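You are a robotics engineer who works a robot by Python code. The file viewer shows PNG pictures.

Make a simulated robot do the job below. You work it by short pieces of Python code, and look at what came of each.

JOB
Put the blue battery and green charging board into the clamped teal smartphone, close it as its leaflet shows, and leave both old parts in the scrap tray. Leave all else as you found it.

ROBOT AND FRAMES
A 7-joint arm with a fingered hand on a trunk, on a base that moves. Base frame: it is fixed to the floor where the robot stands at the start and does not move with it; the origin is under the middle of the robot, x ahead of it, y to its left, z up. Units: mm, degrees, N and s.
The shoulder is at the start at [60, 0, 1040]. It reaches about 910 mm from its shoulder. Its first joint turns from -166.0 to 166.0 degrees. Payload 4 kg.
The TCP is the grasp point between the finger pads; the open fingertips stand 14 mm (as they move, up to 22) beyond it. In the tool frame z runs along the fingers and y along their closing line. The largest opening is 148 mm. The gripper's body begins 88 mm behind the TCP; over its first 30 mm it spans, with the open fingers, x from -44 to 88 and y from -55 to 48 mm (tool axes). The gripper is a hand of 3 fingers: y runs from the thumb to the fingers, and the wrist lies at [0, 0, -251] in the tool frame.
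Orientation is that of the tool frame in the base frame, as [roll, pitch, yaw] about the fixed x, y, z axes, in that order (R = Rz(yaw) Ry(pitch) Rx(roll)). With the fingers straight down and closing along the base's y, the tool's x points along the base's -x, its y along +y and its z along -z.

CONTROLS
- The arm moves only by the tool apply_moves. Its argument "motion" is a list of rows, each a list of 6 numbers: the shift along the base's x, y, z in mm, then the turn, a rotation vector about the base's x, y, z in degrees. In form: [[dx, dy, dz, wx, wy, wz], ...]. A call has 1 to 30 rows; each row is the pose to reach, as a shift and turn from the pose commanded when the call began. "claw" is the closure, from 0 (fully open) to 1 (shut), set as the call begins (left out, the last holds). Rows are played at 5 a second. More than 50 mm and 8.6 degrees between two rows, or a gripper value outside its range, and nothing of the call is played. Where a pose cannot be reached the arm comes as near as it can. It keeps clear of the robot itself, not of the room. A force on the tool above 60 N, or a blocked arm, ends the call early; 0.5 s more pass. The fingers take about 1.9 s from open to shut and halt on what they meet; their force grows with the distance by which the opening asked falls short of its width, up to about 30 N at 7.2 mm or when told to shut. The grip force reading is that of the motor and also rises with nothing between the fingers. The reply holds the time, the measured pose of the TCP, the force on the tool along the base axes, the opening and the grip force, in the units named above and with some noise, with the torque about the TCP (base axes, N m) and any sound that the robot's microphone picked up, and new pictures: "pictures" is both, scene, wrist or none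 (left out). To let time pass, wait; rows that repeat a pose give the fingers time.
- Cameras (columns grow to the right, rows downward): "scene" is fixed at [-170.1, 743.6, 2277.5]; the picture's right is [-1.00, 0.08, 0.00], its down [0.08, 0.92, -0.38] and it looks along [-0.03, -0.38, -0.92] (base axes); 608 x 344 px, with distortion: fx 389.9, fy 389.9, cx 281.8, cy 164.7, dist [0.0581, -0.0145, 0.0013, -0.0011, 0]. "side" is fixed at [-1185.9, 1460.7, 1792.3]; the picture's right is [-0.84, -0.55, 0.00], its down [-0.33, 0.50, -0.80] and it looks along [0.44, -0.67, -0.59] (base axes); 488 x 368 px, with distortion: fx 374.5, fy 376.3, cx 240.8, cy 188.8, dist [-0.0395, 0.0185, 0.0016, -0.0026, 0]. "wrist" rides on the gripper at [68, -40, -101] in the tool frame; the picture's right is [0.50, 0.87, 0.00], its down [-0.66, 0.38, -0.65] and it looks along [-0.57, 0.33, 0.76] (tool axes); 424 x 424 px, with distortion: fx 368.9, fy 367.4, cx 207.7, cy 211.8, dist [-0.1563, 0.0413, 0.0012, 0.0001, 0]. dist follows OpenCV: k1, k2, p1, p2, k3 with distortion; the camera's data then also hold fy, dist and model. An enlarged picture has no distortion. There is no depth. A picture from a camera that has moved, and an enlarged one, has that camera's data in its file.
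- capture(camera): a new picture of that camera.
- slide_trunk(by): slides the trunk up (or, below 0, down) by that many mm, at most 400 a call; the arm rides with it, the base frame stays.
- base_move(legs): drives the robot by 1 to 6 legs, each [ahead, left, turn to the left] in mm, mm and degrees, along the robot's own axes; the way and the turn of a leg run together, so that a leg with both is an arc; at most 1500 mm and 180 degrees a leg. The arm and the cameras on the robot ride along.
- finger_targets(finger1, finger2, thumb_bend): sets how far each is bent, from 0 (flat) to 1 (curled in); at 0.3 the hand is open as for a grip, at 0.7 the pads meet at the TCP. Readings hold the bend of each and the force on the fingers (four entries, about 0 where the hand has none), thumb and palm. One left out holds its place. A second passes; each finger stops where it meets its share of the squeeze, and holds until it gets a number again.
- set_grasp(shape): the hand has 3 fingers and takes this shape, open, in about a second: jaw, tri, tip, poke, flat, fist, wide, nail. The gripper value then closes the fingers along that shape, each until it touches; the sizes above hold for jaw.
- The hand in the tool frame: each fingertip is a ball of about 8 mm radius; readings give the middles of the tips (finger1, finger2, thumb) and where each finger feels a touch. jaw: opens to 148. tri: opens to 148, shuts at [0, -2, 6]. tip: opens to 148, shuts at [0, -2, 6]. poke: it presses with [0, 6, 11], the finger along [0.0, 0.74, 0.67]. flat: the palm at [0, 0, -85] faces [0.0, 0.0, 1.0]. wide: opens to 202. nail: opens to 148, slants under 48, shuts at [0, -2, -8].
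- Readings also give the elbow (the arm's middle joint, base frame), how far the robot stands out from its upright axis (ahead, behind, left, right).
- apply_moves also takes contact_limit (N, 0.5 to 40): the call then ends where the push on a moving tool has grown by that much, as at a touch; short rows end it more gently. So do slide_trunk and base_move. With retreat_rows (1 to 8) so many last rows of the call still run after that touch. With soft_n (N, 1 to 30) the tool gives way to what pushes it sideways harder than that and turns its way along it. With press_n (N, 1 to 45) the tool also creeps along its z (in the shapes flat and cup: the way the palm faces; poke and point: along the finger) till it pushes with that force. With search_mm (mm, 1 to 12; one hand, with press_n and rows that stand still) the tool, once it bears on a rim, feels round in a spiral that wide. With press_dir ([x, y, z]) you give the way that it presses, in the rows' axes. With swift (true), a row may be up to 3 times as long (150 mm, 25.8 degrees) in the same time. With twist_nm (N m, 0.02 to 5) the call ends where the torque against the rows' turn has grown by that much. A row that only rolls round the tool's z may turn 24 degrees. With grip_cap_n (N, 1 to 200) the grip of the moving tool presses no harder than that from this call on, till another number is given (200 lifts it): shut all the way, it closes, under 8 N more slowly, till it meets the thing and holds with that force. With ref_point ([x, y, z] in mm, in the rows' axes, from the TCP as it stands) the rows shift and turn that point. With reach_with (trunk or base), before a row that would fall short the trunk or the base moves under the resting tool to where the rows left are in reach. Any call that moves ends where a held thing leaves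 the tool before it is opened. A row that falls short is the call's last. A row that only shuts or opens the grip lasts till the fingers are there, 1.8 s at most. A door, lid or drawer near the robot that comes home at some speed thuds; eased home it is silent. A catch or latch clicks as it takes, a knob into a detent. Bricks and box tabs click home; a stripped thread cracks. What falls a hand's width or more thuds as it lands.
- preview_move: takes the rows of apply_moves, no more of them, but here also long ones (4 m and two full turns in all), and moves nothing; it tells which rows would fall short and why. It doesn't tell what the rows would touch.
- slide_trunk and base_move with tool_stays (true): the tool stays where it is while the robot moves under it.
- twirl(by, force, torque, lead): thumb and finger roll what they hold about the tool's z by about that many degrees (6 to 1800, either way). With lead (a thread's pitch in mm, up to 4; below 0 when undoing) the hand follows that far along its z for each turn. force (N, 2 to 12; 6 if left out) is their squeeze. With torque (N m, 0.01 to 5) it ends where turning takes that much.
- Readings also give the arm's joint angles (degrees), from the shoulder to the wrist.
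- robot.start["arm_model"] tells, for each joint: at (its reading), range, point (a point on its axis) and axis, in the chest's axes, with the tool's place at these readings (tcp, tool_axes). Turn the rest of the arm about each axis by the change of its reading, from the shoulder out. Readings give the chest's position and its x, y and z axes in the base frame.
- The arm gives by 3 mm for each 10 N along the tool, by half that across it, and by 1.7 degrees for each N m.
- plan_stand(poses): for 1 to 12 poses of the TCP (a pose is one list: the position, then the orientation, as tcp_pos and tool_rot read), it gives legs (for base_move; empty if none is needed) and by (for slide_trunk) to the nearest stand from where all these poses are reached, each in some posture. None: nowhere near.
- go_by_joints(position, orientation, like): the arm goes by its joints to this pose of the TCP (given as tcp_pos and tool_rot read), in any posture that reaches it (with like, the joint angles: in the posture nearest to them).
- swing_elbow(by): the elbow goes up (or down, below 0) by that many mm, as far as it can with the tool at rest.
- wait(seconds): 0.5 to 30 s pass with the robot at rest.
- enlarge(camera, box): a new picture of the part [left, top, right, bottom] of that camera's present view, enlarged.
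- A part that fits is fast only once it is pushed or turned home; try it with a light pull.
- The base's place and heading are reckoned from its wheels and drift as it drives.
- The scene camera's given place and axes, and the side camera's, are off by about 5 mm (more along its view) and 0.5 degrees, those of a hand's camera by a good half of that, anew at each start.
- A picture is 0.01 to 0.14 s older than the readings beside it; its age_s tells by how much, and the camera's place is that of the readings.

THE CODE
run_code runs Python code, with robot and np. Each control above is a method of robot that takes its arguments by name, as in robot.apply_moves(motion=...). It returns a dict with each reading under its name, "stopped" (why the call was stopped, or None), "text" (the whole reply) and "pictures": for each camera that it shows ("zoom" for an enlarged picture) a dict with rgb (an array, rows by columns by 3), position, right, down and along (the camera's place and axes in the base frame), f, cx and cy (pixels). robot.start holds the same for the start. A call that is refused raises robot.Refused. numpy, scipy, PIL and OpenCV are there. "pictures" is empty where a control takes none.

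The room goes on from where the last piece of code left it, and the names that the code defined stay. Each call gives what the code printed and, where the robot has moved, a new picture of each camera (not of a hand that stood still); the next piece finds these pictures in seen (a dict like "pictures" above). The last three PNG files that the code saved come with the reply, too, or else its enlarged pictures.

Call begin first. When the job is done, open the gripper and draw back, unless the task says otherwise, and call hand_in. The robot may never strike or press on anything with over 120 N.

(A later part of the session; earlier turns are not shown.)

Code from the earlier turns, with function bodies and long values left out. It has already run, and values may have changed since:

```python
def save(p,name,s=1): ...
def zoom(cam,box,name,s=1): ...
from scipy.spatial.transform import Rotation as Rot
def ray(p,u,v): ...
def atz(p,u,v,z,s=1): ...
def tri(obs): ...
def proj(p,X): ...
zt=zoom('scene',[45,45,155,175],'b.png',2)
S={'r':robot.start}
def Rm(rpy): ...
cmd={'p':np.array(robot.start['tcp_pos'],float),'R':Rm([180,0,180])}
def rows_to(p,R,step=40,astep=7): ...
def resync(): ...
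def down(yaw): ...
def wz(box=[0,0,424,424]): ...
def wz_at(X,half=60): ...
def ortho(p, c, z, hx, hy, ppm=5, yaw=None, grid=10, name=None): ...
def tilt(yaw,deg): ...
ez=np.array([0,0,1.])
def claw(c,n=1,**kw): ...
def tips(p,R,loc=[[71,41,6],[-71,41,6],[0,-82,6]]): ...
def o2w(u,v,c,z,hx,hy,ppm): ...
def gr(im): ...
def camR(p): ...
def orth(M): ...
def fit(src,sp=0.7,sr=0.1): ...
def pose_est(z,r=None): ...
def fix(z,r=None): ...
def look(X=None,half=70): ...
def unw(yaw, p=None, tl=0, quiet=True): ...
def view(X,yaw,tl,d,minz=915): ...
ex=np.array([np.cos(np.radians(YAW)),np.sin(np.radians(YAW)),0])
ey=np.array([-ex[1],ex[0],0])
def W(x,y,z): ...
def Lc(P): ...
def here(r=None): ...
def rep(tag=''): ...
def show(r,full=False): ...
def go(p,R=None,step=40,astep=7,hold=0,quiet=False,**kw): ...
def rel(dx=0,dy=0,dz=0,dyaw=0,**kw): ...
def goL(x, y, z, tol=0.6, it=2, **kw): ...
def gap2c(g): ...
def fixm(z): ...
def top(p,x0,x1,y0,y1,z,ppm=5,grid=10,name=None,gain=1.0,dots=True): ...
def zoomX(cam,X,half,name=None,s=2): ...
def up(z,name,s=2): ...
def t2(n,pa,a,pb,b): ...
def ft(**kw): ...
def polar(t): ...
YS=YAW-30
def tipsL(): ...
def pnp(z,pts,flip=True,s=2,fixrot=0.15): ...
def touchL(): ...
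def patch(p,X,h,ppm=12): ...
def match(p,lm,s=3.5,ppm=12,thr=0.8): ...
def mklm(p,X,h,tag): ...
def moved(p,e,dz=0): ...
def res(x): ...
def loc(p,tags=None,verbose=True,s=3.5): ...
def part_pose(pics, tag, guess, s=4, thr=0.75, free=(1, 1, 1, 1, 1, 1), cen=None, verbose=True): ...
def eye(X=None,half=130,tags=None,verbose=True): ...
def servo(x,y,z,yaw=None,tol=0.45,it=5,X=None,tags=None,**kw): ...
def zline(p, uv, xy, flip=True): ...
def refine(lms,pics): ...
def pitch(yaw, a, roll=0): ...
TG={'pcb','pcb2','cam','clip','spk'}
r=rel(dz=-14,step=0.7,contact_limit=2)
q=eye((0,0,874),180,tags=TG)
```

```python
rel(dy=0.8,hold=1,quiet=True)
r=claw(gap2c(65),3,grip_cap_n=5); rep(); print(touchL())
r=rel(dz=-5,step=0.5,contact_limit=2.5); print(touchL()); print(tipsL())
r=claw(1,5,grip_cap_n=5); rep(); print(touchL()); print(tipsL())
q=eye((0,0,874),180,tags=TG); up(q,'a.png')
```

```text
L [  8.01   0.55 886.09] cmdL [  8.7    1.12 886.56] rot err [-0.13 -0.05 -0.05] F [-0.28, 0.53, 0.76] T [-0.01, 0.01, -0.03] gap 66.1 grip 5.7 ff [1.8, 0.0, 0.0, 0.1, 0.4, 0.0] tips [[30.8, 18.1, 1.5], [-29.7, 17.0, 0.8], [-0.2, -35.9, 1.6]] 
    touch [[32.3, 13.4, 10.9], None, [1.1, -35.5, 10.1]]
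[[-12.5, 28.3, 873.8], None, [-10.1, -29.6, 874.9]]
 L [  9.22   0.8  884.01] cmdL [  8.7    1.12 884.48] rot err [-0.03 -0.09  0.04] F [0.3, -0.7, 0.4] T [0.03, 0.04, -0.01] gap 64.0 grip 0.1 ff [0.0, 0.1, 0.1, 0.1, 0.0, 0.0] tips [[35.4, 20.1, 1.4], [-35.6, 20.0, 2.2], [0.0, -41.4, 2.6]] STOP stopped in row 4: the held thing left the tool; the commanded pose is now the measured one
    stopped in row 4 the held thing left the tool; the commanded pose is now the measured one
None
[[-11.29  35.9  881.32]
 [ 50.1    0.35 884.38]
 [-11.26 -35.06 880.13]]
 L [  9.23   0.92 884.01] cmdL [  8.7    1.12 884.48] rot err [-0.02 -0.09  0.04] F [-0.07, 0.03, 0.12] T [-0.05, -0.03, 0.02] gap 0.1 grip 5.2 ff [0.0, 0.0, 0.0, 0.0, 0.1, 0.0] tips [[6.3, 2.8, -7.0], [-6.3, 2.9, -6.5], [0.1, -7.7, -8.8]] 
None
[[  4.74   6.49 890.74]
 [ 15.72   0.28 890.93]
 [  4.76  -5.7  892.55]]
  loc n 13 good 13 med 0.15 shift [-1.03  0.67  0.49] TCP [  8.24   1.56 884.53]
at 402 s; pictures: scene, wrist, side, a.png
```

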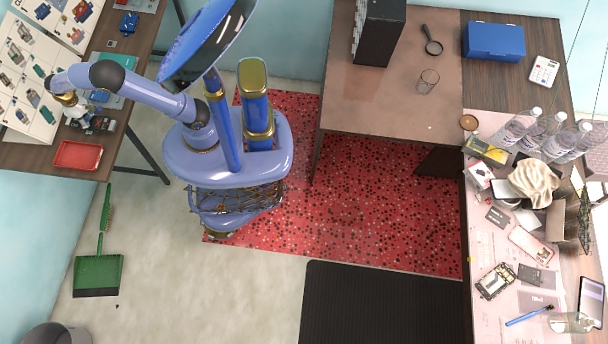

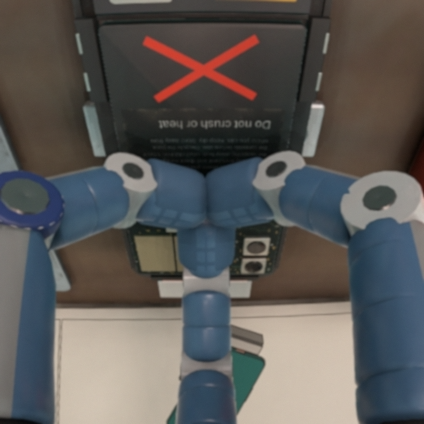

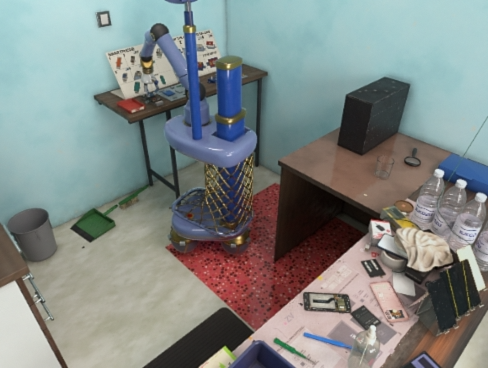

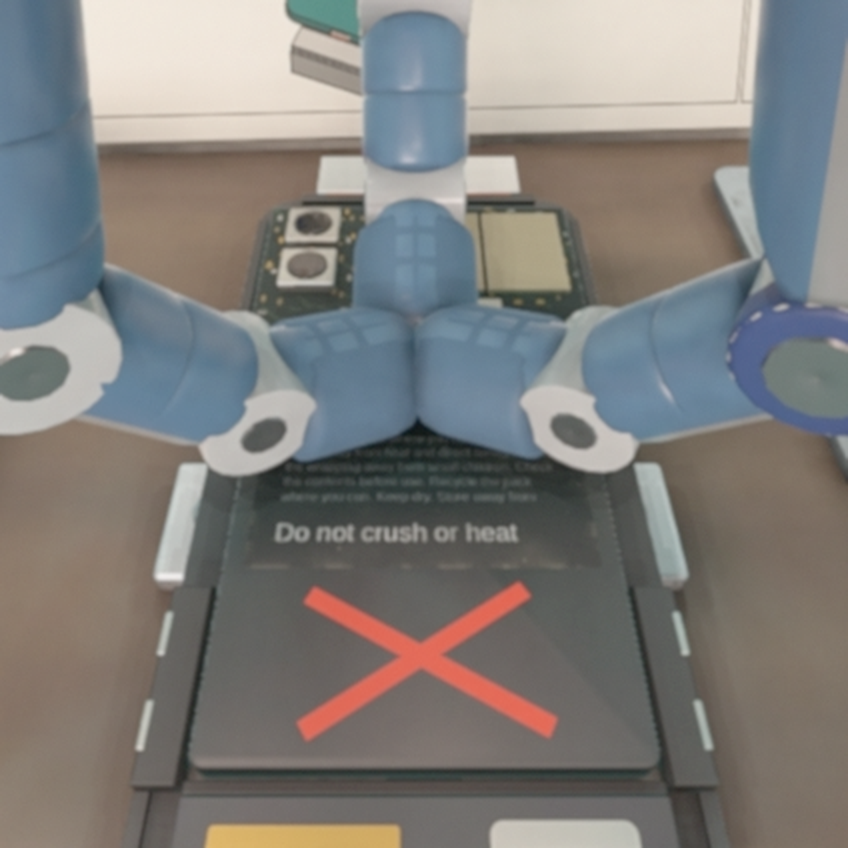

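```python
rel(dz=9,step=4,quiet=True)
claw(gap2c(85),4); r=claw(gap2c(65),3); r=robot.wait(seconds=0.5); S['r']=r; print(r['finger_gap'],polar(r['fingertips']))
q=servo(8.5,0.9,890,None,X=(10,0,874),tags=TG,it=2); print(tipsL())
r=rel(dz=-12,step=0.7,contact_limit=3); print(touchL()); print(tipsL())
```

```text
64.4 [(39.9, 1.8), (40.7, 1.6), (41.1, 2.3)]
  servo 2 TCP [  8.89   1.12 889.96] rot [-0.03 -0.08  0.01]
[[-10.46  35.42 887.48]
 [ 50.     1.18 891.55]
 [-10.81 -34.89 887.04]]
 L [ 10.59   0.6  883.  ] cmdL [ 10.16   0.51 882.9 ] rot err [-0.05 -0.08  0.04] F [0.0, -0.1, 1.0] T [-0.02, 0.03, 0.0] gap 64.0 grip 0.1 ff [0.7, 0.0, 0.0, 0.0, 0.3, 0.0] tips [[34.5, 20.0, 1.8], [-35.1, 20.6, 1.6], [-0.3, -41.1, 2.3]] STOP stopped in row 14: the force on the tool changed by as much as was asked; the commanded pose now lies on the row's line, as far along as the tool got
    touch [[35.8, 16.7, 10.5], None, None]
    stopped in row 14 the force on the tool changed by as much as was asked; the commanded pose now lies on the row's line, as far along as the tool got
[[-11.4, 32.9, 871.1], None, None]
[[ -9.16  35.16 879.94]
 [ 51.31   0.92 883.95]
 [ -9.49 -35.16 879.45]]
at 411 s; pictures: scene, wrist, side, 740_zoom.png, 743_zoom.png, 746_zoom.png
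```

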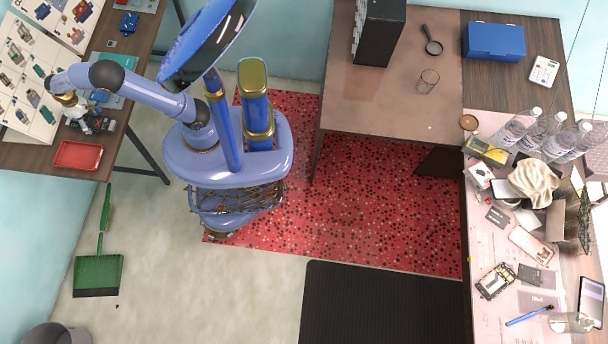

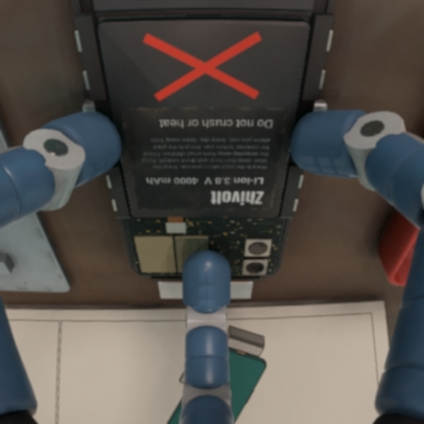

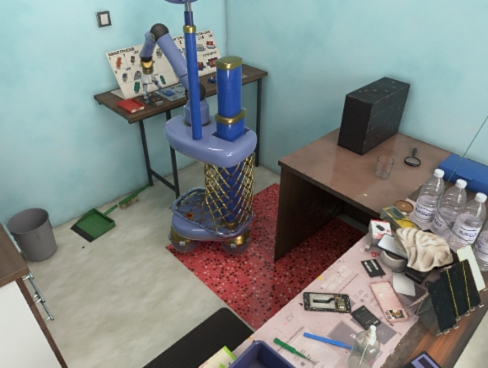

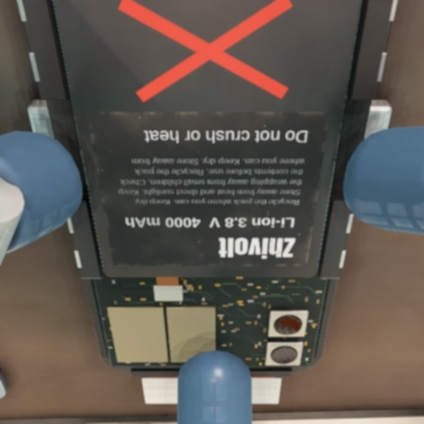

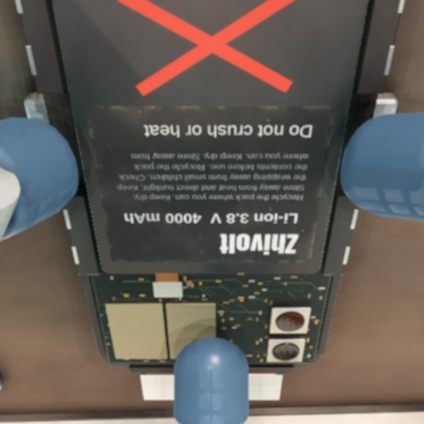

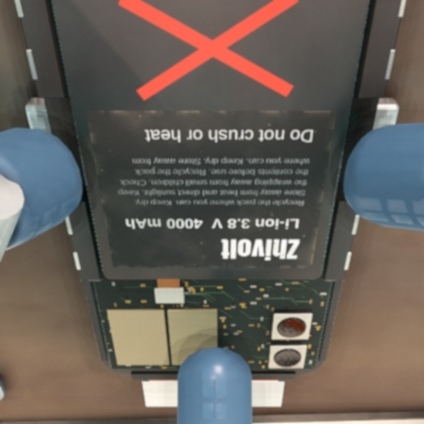

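```python
rel(dx=-0.7,dz=-1.0,hold=2); print(touchL())
r=claw(1,6,grip_cap_n=8); rep(); print(touchL()); print(tipsL())
show(robot.wait(seconds=0.5)); print(touchL())
q=eye((0,0,874),180,tags=TG); up(q,'a.png')
```

```text
L [ 10.57   0.66 882.84] cmdL [  9.46   0.51 881.9 ] rot err [-0.04 -0.07  0.05] F [0.0, -0.03, 2.51] T [0.06, 0.04, 0.02] gap 64.0 grip 0.0 ff [2.5, 0.1, 0.1, 0.0, 0.8, 0.0] tips [[34.5, 20.0, 1.8], [-35.1, 20.6, 1.6], [-0.3, -41.1, 2.3]] 
    touch [[36.1, 15.6, 11.4], None, [3.8, -39.6, 7.9]]
[[-12.2, 32.2, 870.0], None, [-12.0, -31.8, 873.5]]
 L [ 10.56   0.65 883.01] cmdL [  9.46   0.51 881.9 ] rot err [ 0.05 -0.06  0.07] F [-0.2, -0.3, 2.94] T [0.11, 0.04, -0.03] gap 45.1 grip 0.0 ff [3.5, 0.0, 0.1, 0.0, 0.1, 0.0] tips [[31.1, 17.7, -1.6], [-13.2, 7.9, -8.4], [-0.1, -39.5, 0.5]] 
    touch [[30.3, 13.2, 6.0], None, None]
[[-8.7, 27.2, 875.8], None, None]
[[ -7.62  31.5  883.53]
 [ 25.39   0.9  892.35]
 [ -8.99 -33.63 881.26]]
 L [ 10.56   0.64 883.01] cmdL [  9.46   0.51 881.9 ] rot err [ 0.05 -0.06  0.07] F [0.03, -0.36, 3.0] T [0.09, 0.06, 0.03] gap 39.9 grip 1.0 ff [3.4, 0.1, 0.1, 0.0, 0.1, 0.1] tips [[31.1, 17.7, -1.6], [-8.3, 3.8, -8.0], [-0.1, -39.5, 0.5]] 
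    touch [[31.1, 13.2, 7.7], None, None]
[[-9.3, 27.6, 874.1], None, None]
  loc n 13 good 13 med 0.18 shift [-0.89  0.58 -0.01] TCP [  9.62   1.21 882.96]
at 415 s; pictures: scene, wrist, side, a.png
```

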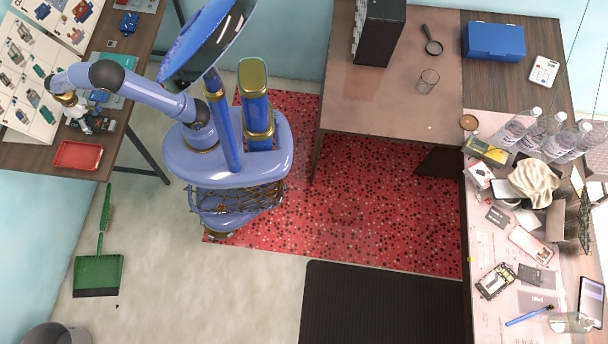

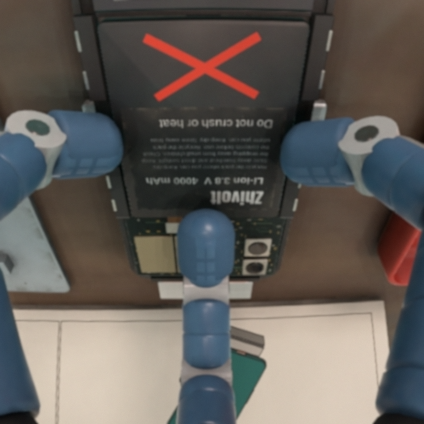

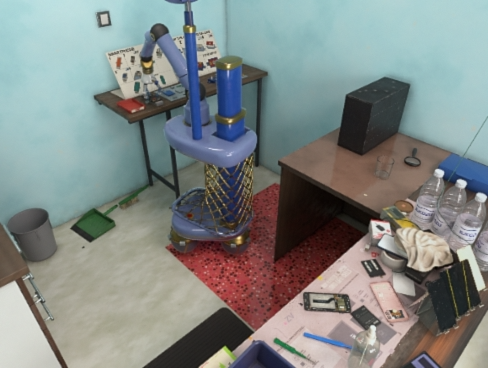

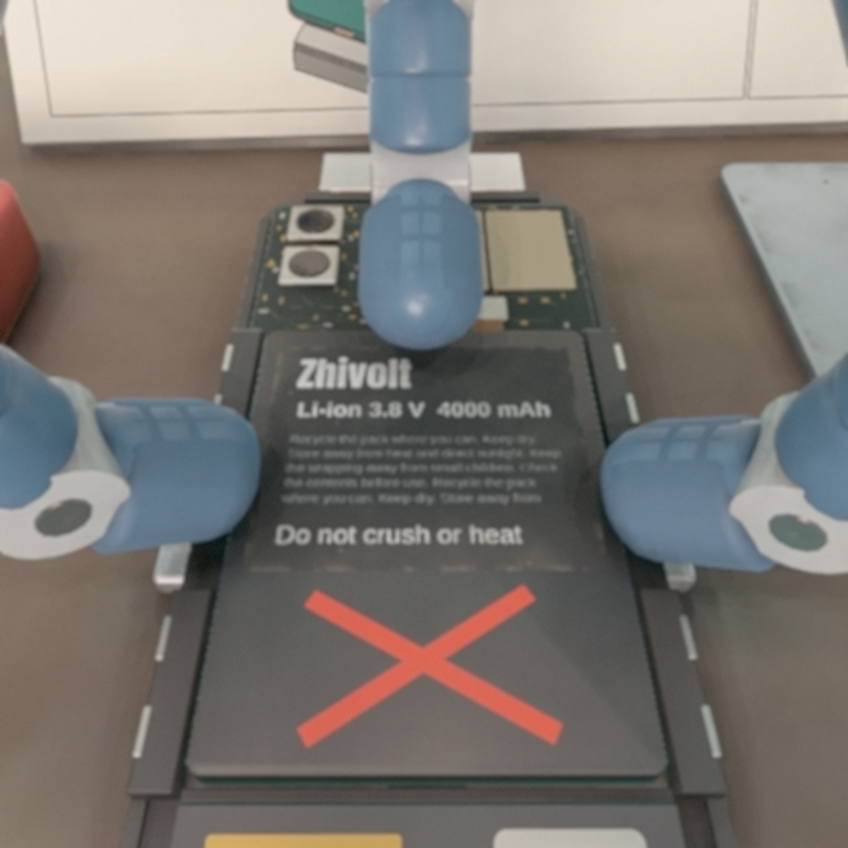

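```python
rel(dz=10,step=4,quiet=True)
claw(gap2c(85),5); r=claw(gap2c(66),3); r=robot.wait(seconds=0.5); S['r']=r; print(r['finger_gap'],polar(r['fingertips']))
q=servo(8.5,1.3,889,None,X=(10,0,874),tags=TG,it=2); print(tipsL())
r=rel(dz=-10,step=0.7,contact_limit=3); print(touchL()); print(tipsL())
r=rel(dz=-0.8,hold=2); print(touchL())
r=claw(gap2c(62),5,grip_cap_n=10); rep(); print(touchL()); print(tipsL())
show(robot.wait(seconds=0.5)); print(touchL())
q=eye((0,0,874),180,tags=TG); up(q,'a.png')
```

```text
66.1 [(41.1, 2.0), (40.4, 1.8), (41.2, 2.3)]
  servo 2 TCP [  8.23   1.88 888.94] rot [-0.08 -0.07 -0.12]
[[-10.96  36.96 885.78]
 [ 49.27   1.52 889.82]
 [-11.87 -34.45 885.54]]
 L [  9.53   1.12 883.64] cmdL [  9.9    1.83 883.49] rot err [-0.15  0.03 -0.15] F [-0.7, -0.1, 2.3] T [0.04, 0.03, -0.02] gap 65.8 grip 0.0 ff [1.6, 0.1, 0.0, 0.1, 0.0, 0.0] tips [[34.8, 19.8, 2.1], [-34.7, 20.7, 1.8], [0.2, -41.2, 2.3]] STOP stopped in row 11: the force on the tool changed by as much as was asked; the commanded pose now lies on the row's line, as far along as the tool got
    touch [[35.9, 16.0, 12.3], None, None]
    stopped in row 11 the force on the tool changed by as much as was asked; the commanded pose now lies on the row's line, as far along as the tool got
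[[-12.7, 32.9, 869.9], None, None]
[[-10.45  35.7  880.21]
 [ 49.97   1.59 884.31]
 [-11.15 -34.42 880.17]]
 L [  9.34   0.43 883.85] cmdL [  9.9    1.83 882.69] rot err [-0.07  0.04 -0.14] F [0.34, -0.82, 2.85] T [0.07, 0.06, -0.01] gap 65.8 grip 0.2 ff [2.6, 0.0, 0.0, 0.0, 0.6, 0.2] tips [[34.8, 19.8, 2.1], [-34.7, 20.7, 1.8], [0.2, -41.2, 2.3]] 
    touch [[36.7, 15.9, 11.6], None, [4.1, -38.3, 8.3]]
[[-13.7, 32.6, 870.8], None, [-12.9, -30.6, 874.2]]
 L [  9.57   0.79 883.55] cmdL [  9.9    1.83 882.69] rot err [-0.28  0.05 -0.13] F [-1.42, -0.28, 2.24] T [-0.09, 0.07, -0.02] gap 60.1 grip 1.9 ff [1.1, 0.0, 0.0, 0.1, 2.9, 0.0] tips [[30.9, 18.9, 0.4], [-29.2, 17.2, -0.7], [-0.5, -38.4, 0.5]] 
    touch [[31.3, 13.9, 7.9], None, [2.4, -37.5, 7.6]]
    heard snap
[[-10.0, 28.5, 874.3], None, [-10.8, -30.5, 874.8]]
[[ -7.62  32.63 881.92]
 [ 43.35   1.02 886.32]
 [ -9.21 -32.69 882.07]]
 L [  9.73   1.71 882.91] cmdL [  9.9    1.83 882.69] rot err [-0.23  0.01 -0.13] F [-0.69, -0.24, 1.37] T [0.01, 0.02, 0.04] gap 60.2 grip 1.4 ff [0.3, 0.1, 0.1, 0.1, 1.3, 0.1] tips [[31.6, 17.6, -1.9], [-30.9, 18.0, -1.5], [-0.5, -38.4, 0.5]] 
    touch [None, None, [1.6, -37.0, 6.8]]
[None, None, [-9.8, -29.5, 875.0]]
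  loc n 25 good 25 med 0.18 shift [-0.8   0.48 -0.05] TCP [  8.96   2.24 882.89]
at 428 s; pictures: scene, wrist, side, a.png
```

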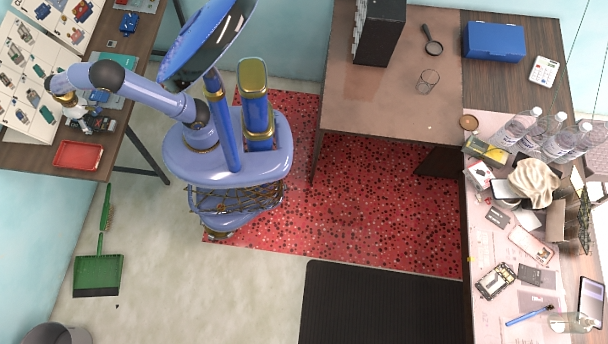

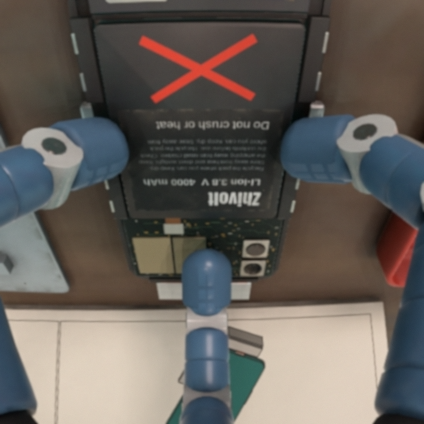

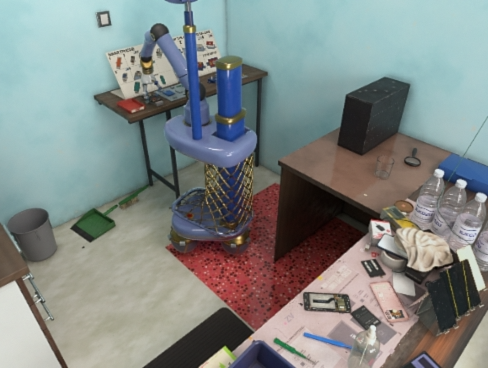

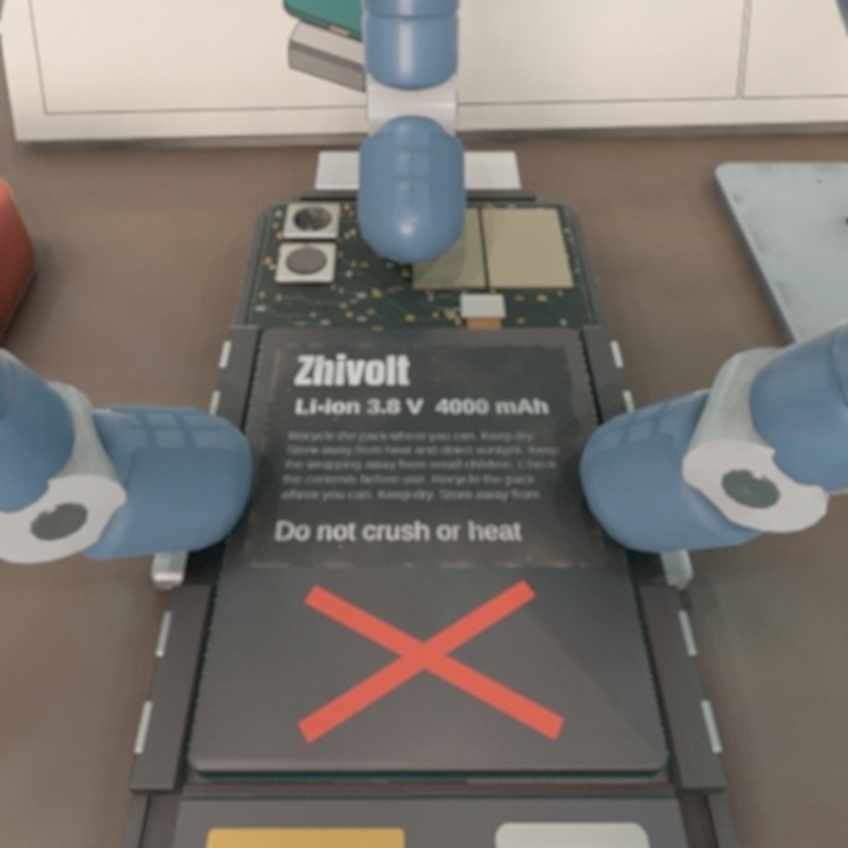

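```python
gb=part_pose([q],'bat',[0]*6)
z=loc(look(W(30,-10,872),45),TG); up(z,'a.png')
top(q,-55,45,-42,42,874,9,name='b.png',gain=1.5,grid=5,dots=False)
```

```text
part bat n 14 good 14 med 0.06 off [-0.03 -0.    0.1 ] rot [-0.06  0.12 -0.01] sd [0.1  0.02 0.17 0.24 0.19 0.07]
  loc n 6 good 4 med 0.18 shift [-0.77  0.42 -0.11] TCP [  8.95   2.15 882.79]
at 428 s; pictures: a.png, b.png
```

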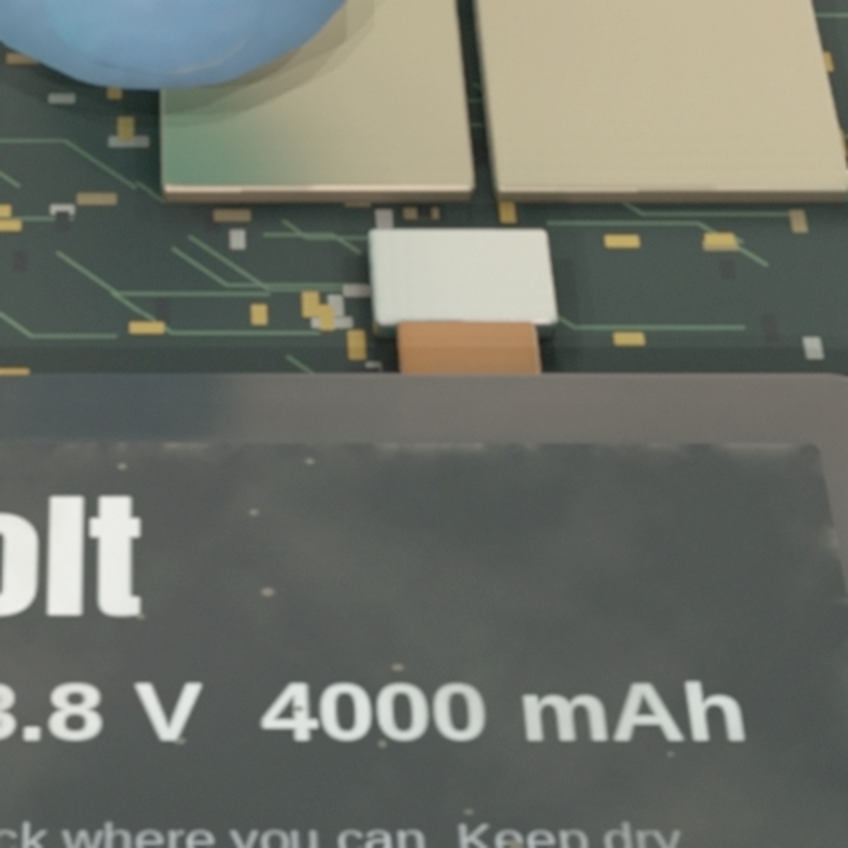

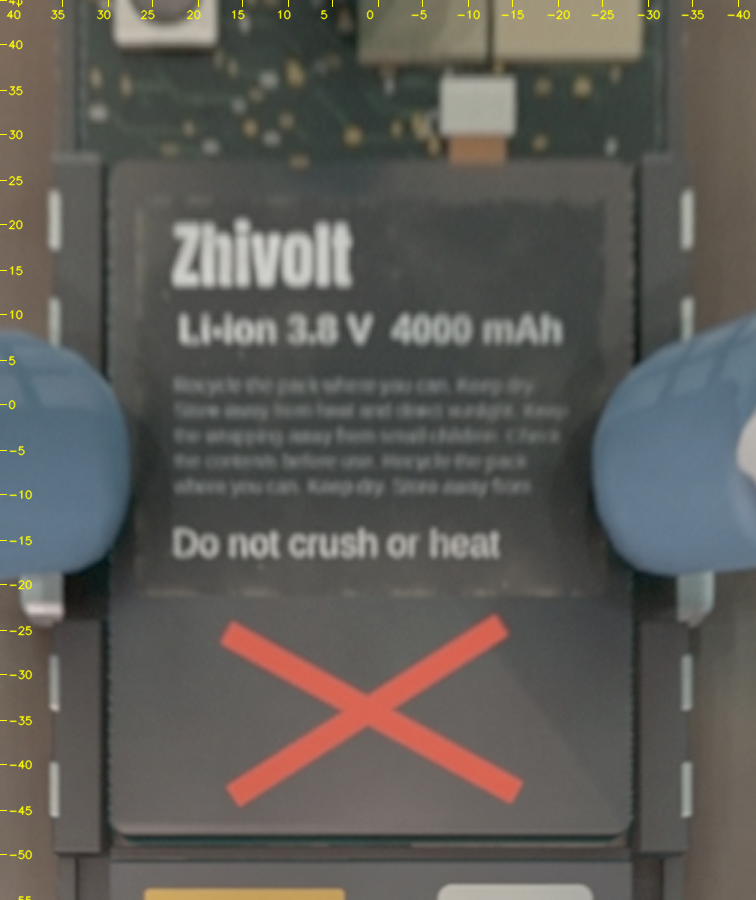

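```python
LOG=[]
class Wrap:
    def __init__(s,r): s._r=r
    def __getattr__(s,n):
        a=getattr(s._r,n)
        if n in('apply_moves','wait','finger_targets','set_grasp','twirl','go_by_joints','swing_elbow','slide_trunk','base_move'):
            def f(**kw):
                r=a(**kw); LOG.append((n,{k:v for k,v in kw.items() if k!='motion'},r['text'])); S['r']=r
                if 'heard' in r: print('  >>> HEARD',r['heard'],'at',r['time_s'],n)
                return r
            return f
        return a
if not isinstance(robot,Wrap): robot=Wrap(robot)
rel(dz=14,step=4,quiet=True)
claw(0,4)
view(W(-5,0,872),YS,25,240,minz=900); q=loc(look(W(-5,0,872),135),TG)
top(q,-85,85,-42,42,873,6,name='a.png',gain=1.5,grid=10,dots=False)
part_pose([q],'bat',[0]*6); part_pose([q],'spk',[0]*6)
```

```text
L [  9.49   2.13 888.04] cmdL [  9.02   2.4  887.9 ] rot err [ 0.07 -0.07 -0.04] F [0.2, -0.2, -0.7] T [0.0, 0.05, -0.01] gap 61.5 grip 0.0 ff [0.0, 0.1, 0.0, 0.0, 0.0, 0.1] tips [[32.8, 18.9, 0.1], [-33.2, 19.0, 0.1], [-0.5, -38.4, 0.5]] STOP stopped in row 3: the held thing left the tool; the commanded pose is now the measured one
    stopped in row 3 the held thing left the tool; the commanded pose is now the measured one
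  loc n 36 good 36 med 0.14 shift [0.5  1.13 0.76] TCP [-41.54  -3.41 979.98]
  part bat n 14 good 14 med 0.1 off [-0.1  -0.    0.48] rot [0.21 0.57 0.02] sd [0.15 0.04 0.6  0.69 0.65 0.1 ]
  part spk n 9 good 9 med 0.25 off [-0.05  0.02  0.84] rot [-1.57 -2.1  -0.03] sd [0.07 0.12 0.74 2.95 4.33 0.19]
at 432 s; pictures: scene, wrist, side, a.png
```

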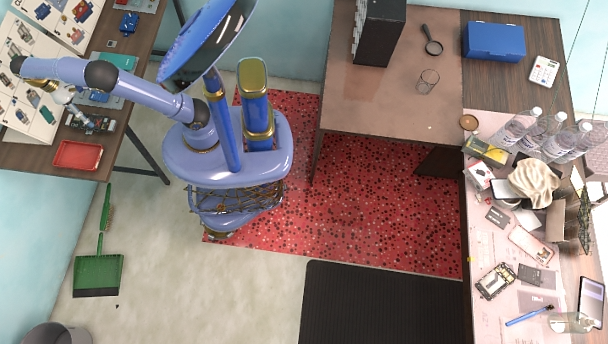

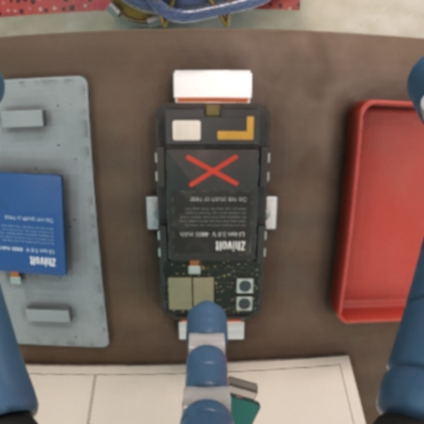

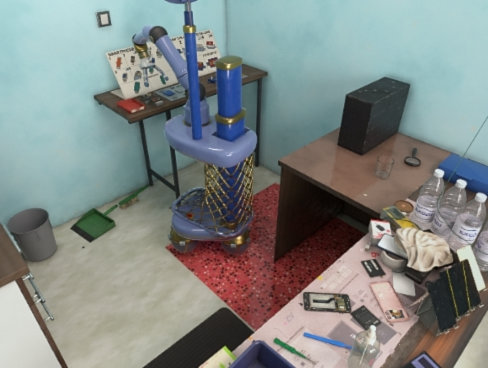

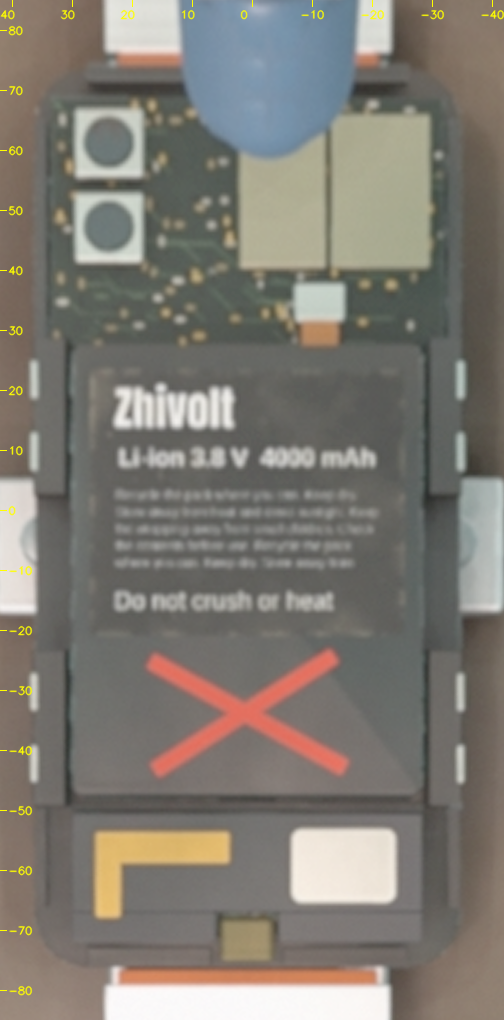

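```python
def relc(**kw):
    # relative move that carries on after a 'held thing left' stop
    t=cmd['p']+kw.pop('dx',0)*ex+kw.pop('dy',0)*ey+kw.pop('dz',0)*ez; R=cmd['R']
    for i in range(3):
        r=go(t,R,**kw)
        if not(r['stopped'] and 'held thing' in r['stopped']): break
    return r
go(W(8,1,925),pitch(YS,15),quiet=True,hold=1)
claw(gap2c(80),4); r=claw(gap2c(64),3); r=robot.wait(seconds=0.5); print(r['finger_gap'],polar(r['fingertips']))
q=servo(9,1.0,895,None,X=(10,0,874),tags=TG,it=4); print(tipsL())
r=rel(dz=-12,step=0.6,contact_limit=2.5); print(touchL()); print(tipsL())
show(robot.wait(seconds=0.5)); print(touchL())
q=eye((0,0,874),180,tags=TG); up(q,'a.png')
```

```text
63.7 [(40.4, 1.6), (39.8, 0.9), (40.3, 0.7)]
  servo 2 TCP [  9.26   1.09 895.24] rot [0.25 0.2  0.23]
[[ -9.65  34.89 888.95]
 [ 48.82  -0.87 905.06]
 [ -9.86 -35.13 889.48]]
 L [  9.29  -0.09 887.13] cmdL [  9.77   0.58 886.39] rot err [0.27 0.25 0.17] F [-0.4, 0.1, 0.6] T [0.0, 0.0, 0.04] gap 63.7 grip 0.1 ff [0.5, 0.1, 0.0, 0.0, 0.5, 0.0] tips [[35.9, 19.9, 1.3], [-35.5, 19.7, 0.8], [0.0, -40.3, 0.7]] STOP stopped in row 18: the force on the tool changed by as much as was asked; the commanded pose now lies on the row's line, as far along as the tool got
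    touch [[35.7, 15.4, 10.9], None, [4.4, -40.1, 8.9]]
    stopped in row 18 the force on the tool changed by as much as was asked; the commanded pose now lies on the row's line, as far along as the tool got
[[-10.5, 31.1, 870.8], None, [-11.4, -32.6, 872.4]]
[[-10.93  35.05 880.64]
 [ 48.76  -0.7  896.66]
 [ -9.91 -35.03 881.22]]
 L [  9.29   0.01 887.52] cmdL [  9.77   0.58 886.39] rot err [0.22 0.27 0.16] F [-0.53, 0.6, 1.58] T [-0.04, 0.06, 0.0] gap 63.8 grip 0.1 ff [0.0, 0.0, 0.0, 0.0, 2.0, 0.0] tips [[35.9, 19.9, 1.3], [-35.5, 19.7, 0.8], [0.3, -40.4, 2.0]] 
    touch [None, None, [4.9, -40.3, 10.2]]
[None, None, [-11.6, -32.5, 871.4]]
  loc n 24 good 22 med 0.1 shift [-0.11  0.5  -0.77] TCP [  9.32   0.74 886.94]
at 445 s; pictures: scene, wrist, side, a.png
```

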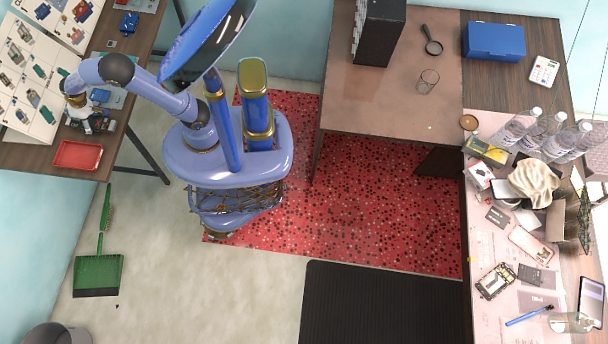

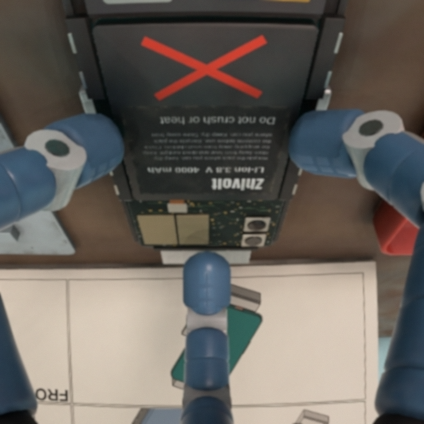

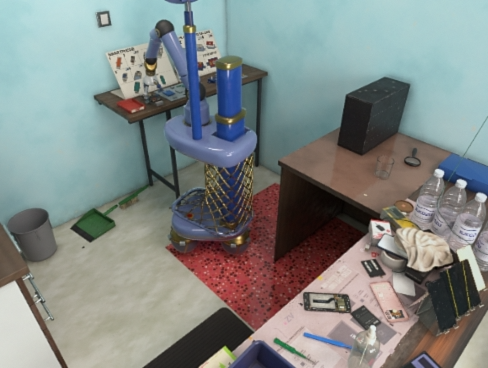

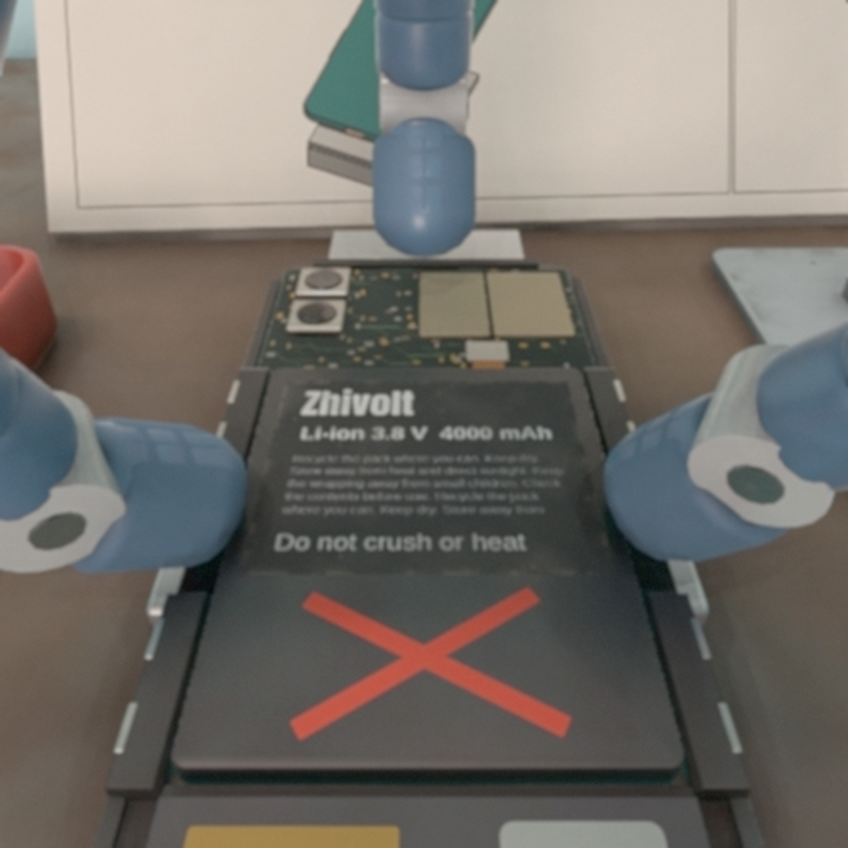

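```python
rel(dy=0.8,dz=-1.0,hold=2); print(touchL())
r=rel(dz=-1.5,step=0.5,hold=3,claw=gap2c(60),grip_cap_n=10); print(touchL()); print(tipsL())
show(robot.wait(seconds=0.5)); print(touchL())
q=eye((0,0,874),180,tags=TG); up(q,'a.png'); part_pose([q],'bat',[0]*6)
```

```text
L [ 10.11   0.44 885.98] cmdL [  9.77   1.38 885.39] rot err [0.13 0.25 0.28] F [0.72, -1.15, 3.4] T [-0.07, 0.11, 0.04] gap 63.8 grip 0.0 ff [0.7, 0.1, 0.0, 0.0, 2.7, 0.1] tips [[35.9, 19.9, 1.3], [-35.5, 19.7, 0.8], [0.1, -39.3, 1.1]] 
    touch [[35.7, 15.1, 11.0], None, [5.1, -42.2, 9.9]]
[[-9.8, 31.3, 869.4], None, [-11.9, -33.6, 869.9]]
 L [  9.63  -0.35 885.86] cmdL [  9.77   1.38 883.89] rot err [ 0.11  0.03 -0.25] F [-0.94, 0.82, 5.31] T [-0.01, 0.06, -0.06] gap 60.4 grip 3.6 ff [2.8, 0.0, 0.0, 0.0, 1.8, 0.0] tips [[32.1, 19.7, -1.2], [-32.1, 17.9, -0.2], [0.0, -36.7, -1.9]] 
    touch [[31.7, 15.0, 5.6], None, [3.4, -36.4, 5.4]]
[[-8.1, 28.6, 875.4], None, [-9.5, -30.1, 875.1]]
[[ -7.88  32.85 882.45]
 [ 45.08  -1.07 895.53]
 [ -8.73 -32.05 882.91]]
 L [  9.56  -0.44 885.73] cmdL [  9.77   1.38 883.89] rot err [ 0.1  -0.03 -0.22] F [-0.37, 0.54, 2.86] T [-0.01, 0.03, 0.01] gap 59.5 grip 1.6 ff [3.2, 0.0, 0.1, 0.0, 2.4, 0.0] tips [[32.1, 19.7, -1.2], [-29.4, 17.1, -1.2], [0.0, -36.7, -1.9]] 
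    touch [[32.0, 15.0, 6.2], None, [3.7, -35.6, 6.2]]
[[-8.2, 28.6, 874.6], None, [-9.2, -29.3, 874.2]]
  loc n 23 good 22 med 0.1 shift [-0.62  0.73 -1.15] TCP [  8.93   0.61 884.57]
  part bat n 14 good 14 med 0.06 off [ 0.   -0.   -0.01] rot [-0.02  0.02 -0.02] sd [0.13 0.02 0.14 0.18 0.14 0.07]
at 448 s; pictures: scene, wrist, side, a.png
```

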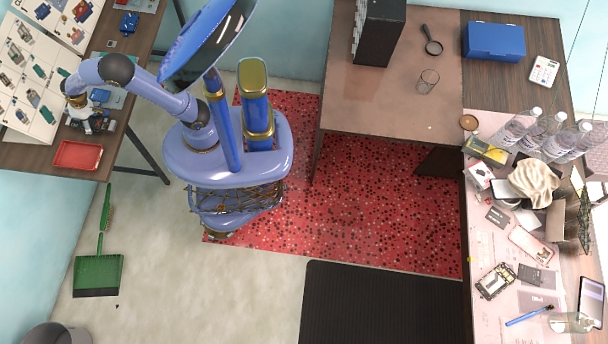

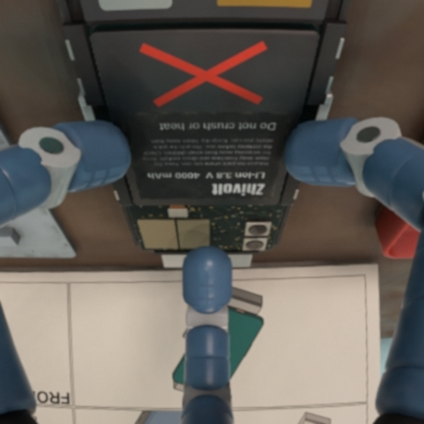

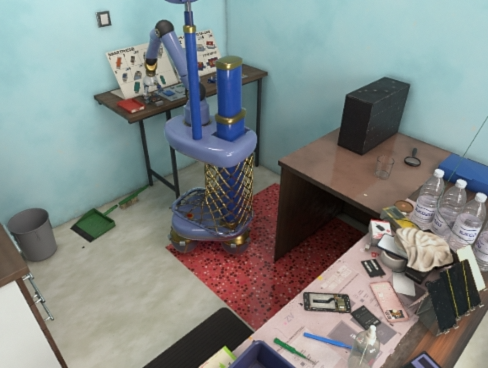

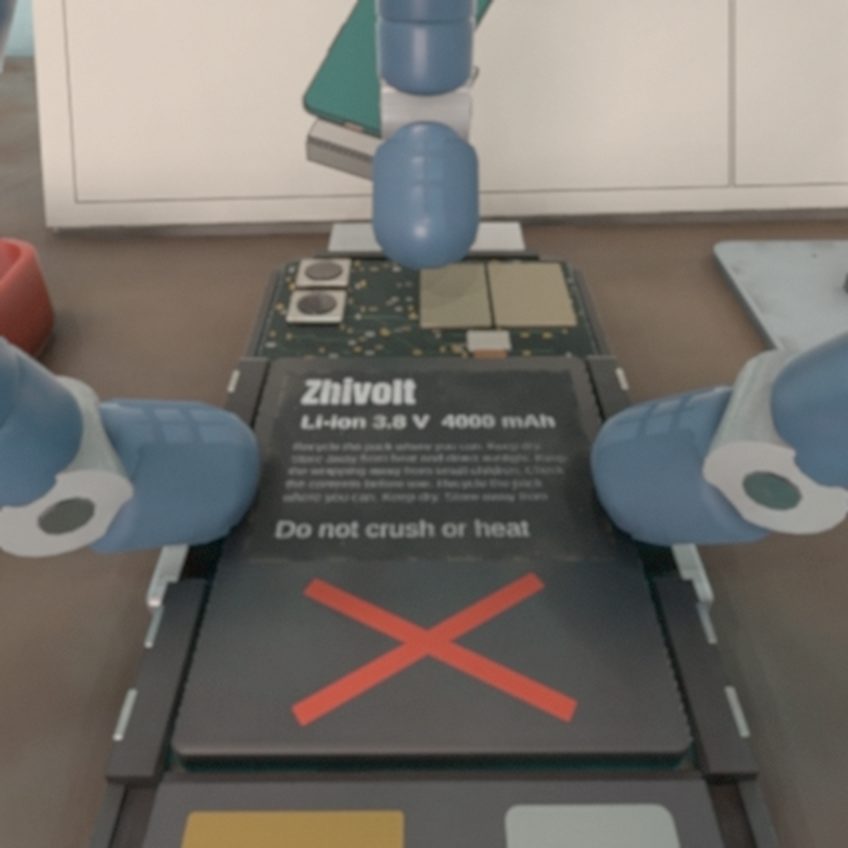

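```python
r=claw(gap2c(55),5,grip_cap_n=14); rep(); print(touchL()); print(tipsL())
show(robot.wait(seconds=0.5)); print(touchL())
q=eye((0,0,874),180,tags=TG); up(q,'a.png'); part_pose([q],'bat',[0]*6)
```

```text
L [  9.43  -1.06 884.54] cmdL [  9.77   1.38 883.89] rot err [ 0.11 -0.18 -0.09] F [-0.91, -1.01, 0.98] T [-0.05, -0.04, 0.03] gap 53.0 grip 0.6 ff [5.1, 0.0, 0.0, 0.1, 6.5, 0.0] tips [[32.1, 22.9, -4.0], [-26.1, 16.5, -6.3], [0.4, -37.0, -5.0]] 
    touch [[32.4, 16.8, 4.6], None, [4.9, -34.3, 3.8]]
    heard pop
[[-8.3, 29.7, 875.0], None, [-10.3, -28.3, 875.2]]
[[ -7.35  34.85 884.22]
 [ 37.56   0.1  898.68]
 [-10.12 -32.87 884.35]]
 L [  9.34  -1.13 884.48] cmdL [  9.77   1.38 883.89] rot err [ 0.12 -0.18 -0.1 ] F [0.29, -1.47, -0.14] T [0.01, -0.03, 0.02] gap 53.0 grip 1.0 ff [4.2, 0.1, 0.0, 0.0, 5.7, 0.1] tips [[32.1, 22.9, -4.0], [-28.0, 16.1, -7.1], [0.4, -37.0, -5.0]] 
    touch [[32.3, 15.8, 3.7], None, [5.4, -34.7, 4.7]]
[[-9.0, 28.8, 875.7], None, [-10.7, -28.4, 874.1]]
  loc n 15 good 15 med 0.11 shift [ 0.48  1.2  -0.81] TCP [  9.86   0.11 883.73]
  part bat n 14 good 14 med 0.08 off [0.45 0.8  2.22] rot [-0.07 -3.5   0.71] sd [0.13 0.03 0.14 0.19 0.15 0.07]
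at 450 s; pictures: scene, wrist, side, a.png
```

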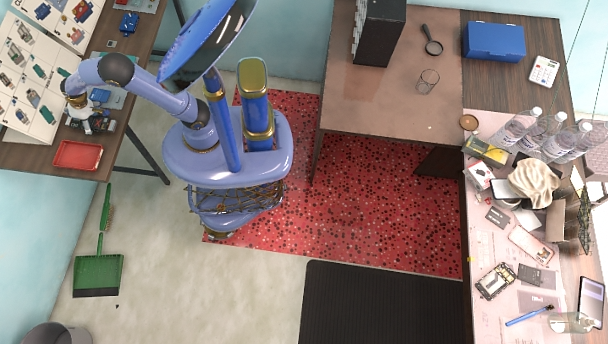

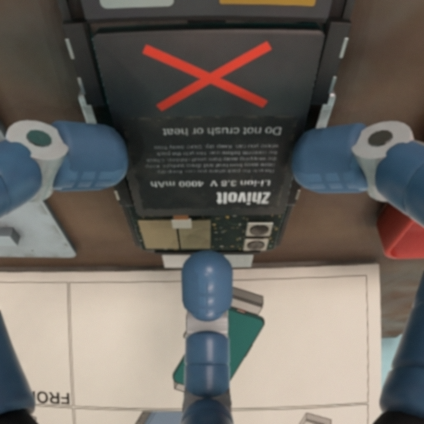

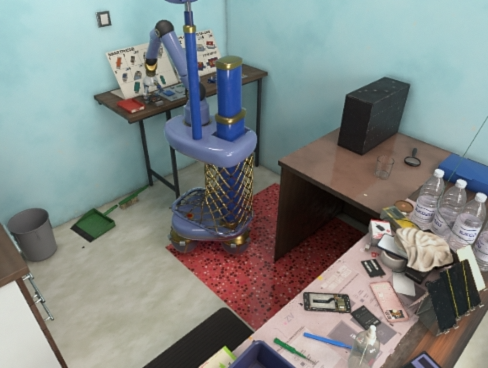

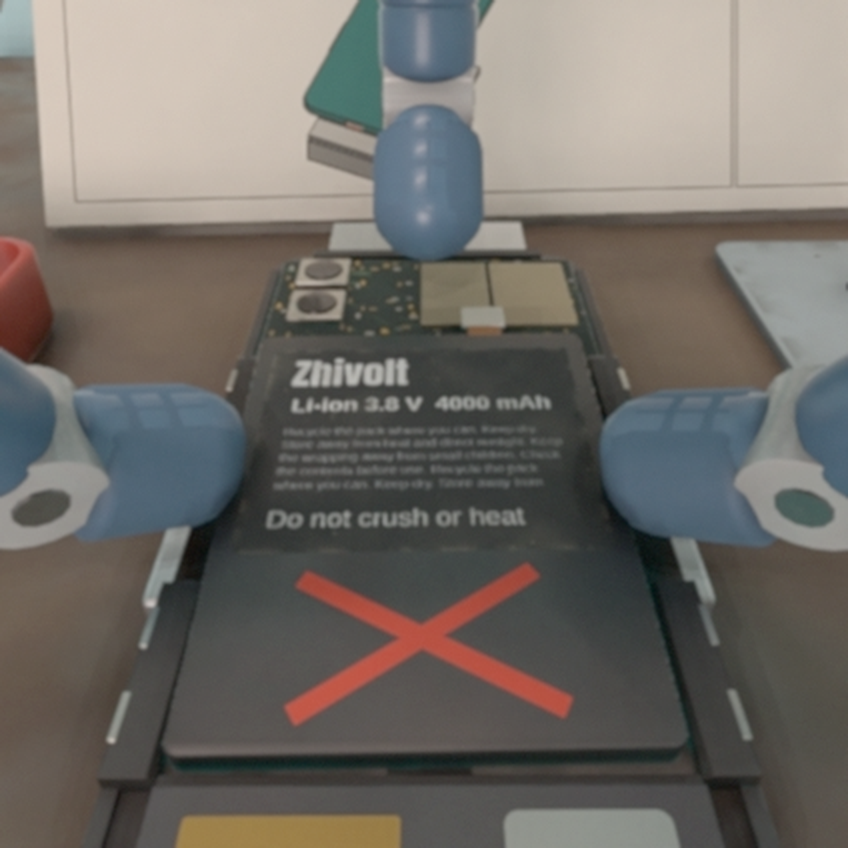

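```python
rel(dz=4,step=1,hold=1); q=eye((0,0,874),200,tags=TG); gb=part_pose([q],'bat',[0.5,0.8,6,0,-3.5,0.7])
rel(dz=8,step=2,hold=1); q=eye((0,0,874),200,tags=TG); gb=part_pose([q],'bat',gb+[0,0,8,0,0,0]); up(q,'a.png')
top(zt,-130,130,40,240,868,3,name='b.png',grid=20)
zoomX('scene',W(0,70,870),55,'c.png')
```

```text
L [ 10.6    0.7  887.05] cmdL [  9.77   1.38 887.89] rot err [ 0.01 -0.19 -0.02] F [0.2, -2.0, 1.1] T [-0.07, -0.01, 0.09] gap 53.1 grip 0.7 ff [3.9, 0.0, 0.1, 0.1, 5.6, 0.0] tips [[33.4, 20.4, -4.0], [-28.0, 16.1, -7.1], [0.4, -37.0, -5.0]] 
    touch [[32.7, 15.9, 4.3], None, [3.8, -34.8, 4.0]]
  loc n 9 good 8 med 0.21 shift [-0.91  0.35 -0.31] TCP [  9.71   1.08 886.76]
  part bat n 14 good 14 med 0.05 off [-0.36  1.24  4.81] rot [-0.44 -7.18  1.63] sd [0.14 0.03 0.15 0.22 0.18 0.08]
 L [  9.52   1.08 895.45] cmdL [  9.77   1.38 895.89] rot err [ 0.14 -0.13 -0.1 ] F [-0.2, 0.1, 0.0] T [0.03, 0.0, 0.0] gap 53.1 grip 0.7 ff [4.2, 0.1, 0.1, 0.0, 4.5, 0.0] tips [[33.4, 20.4, -4.0], [-28.0, 16.1, -7.1], [0.4, -37.0, -5.0]] 
    touch [[33.0, 16.0, 3.5], None, [3.9, -34.0, 2.8]]
  loc: only 2
  part bat n 14 good 14 med 0.06 off [-0.84  1.74 13.17] rot [ -0.98 -14.49   2.29] sd [0.13 0.03 0.15 0.28 0.22 0.1 ]
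at 453 s; pictures: scene, wrist, side, a.png, b.png, c.png
```

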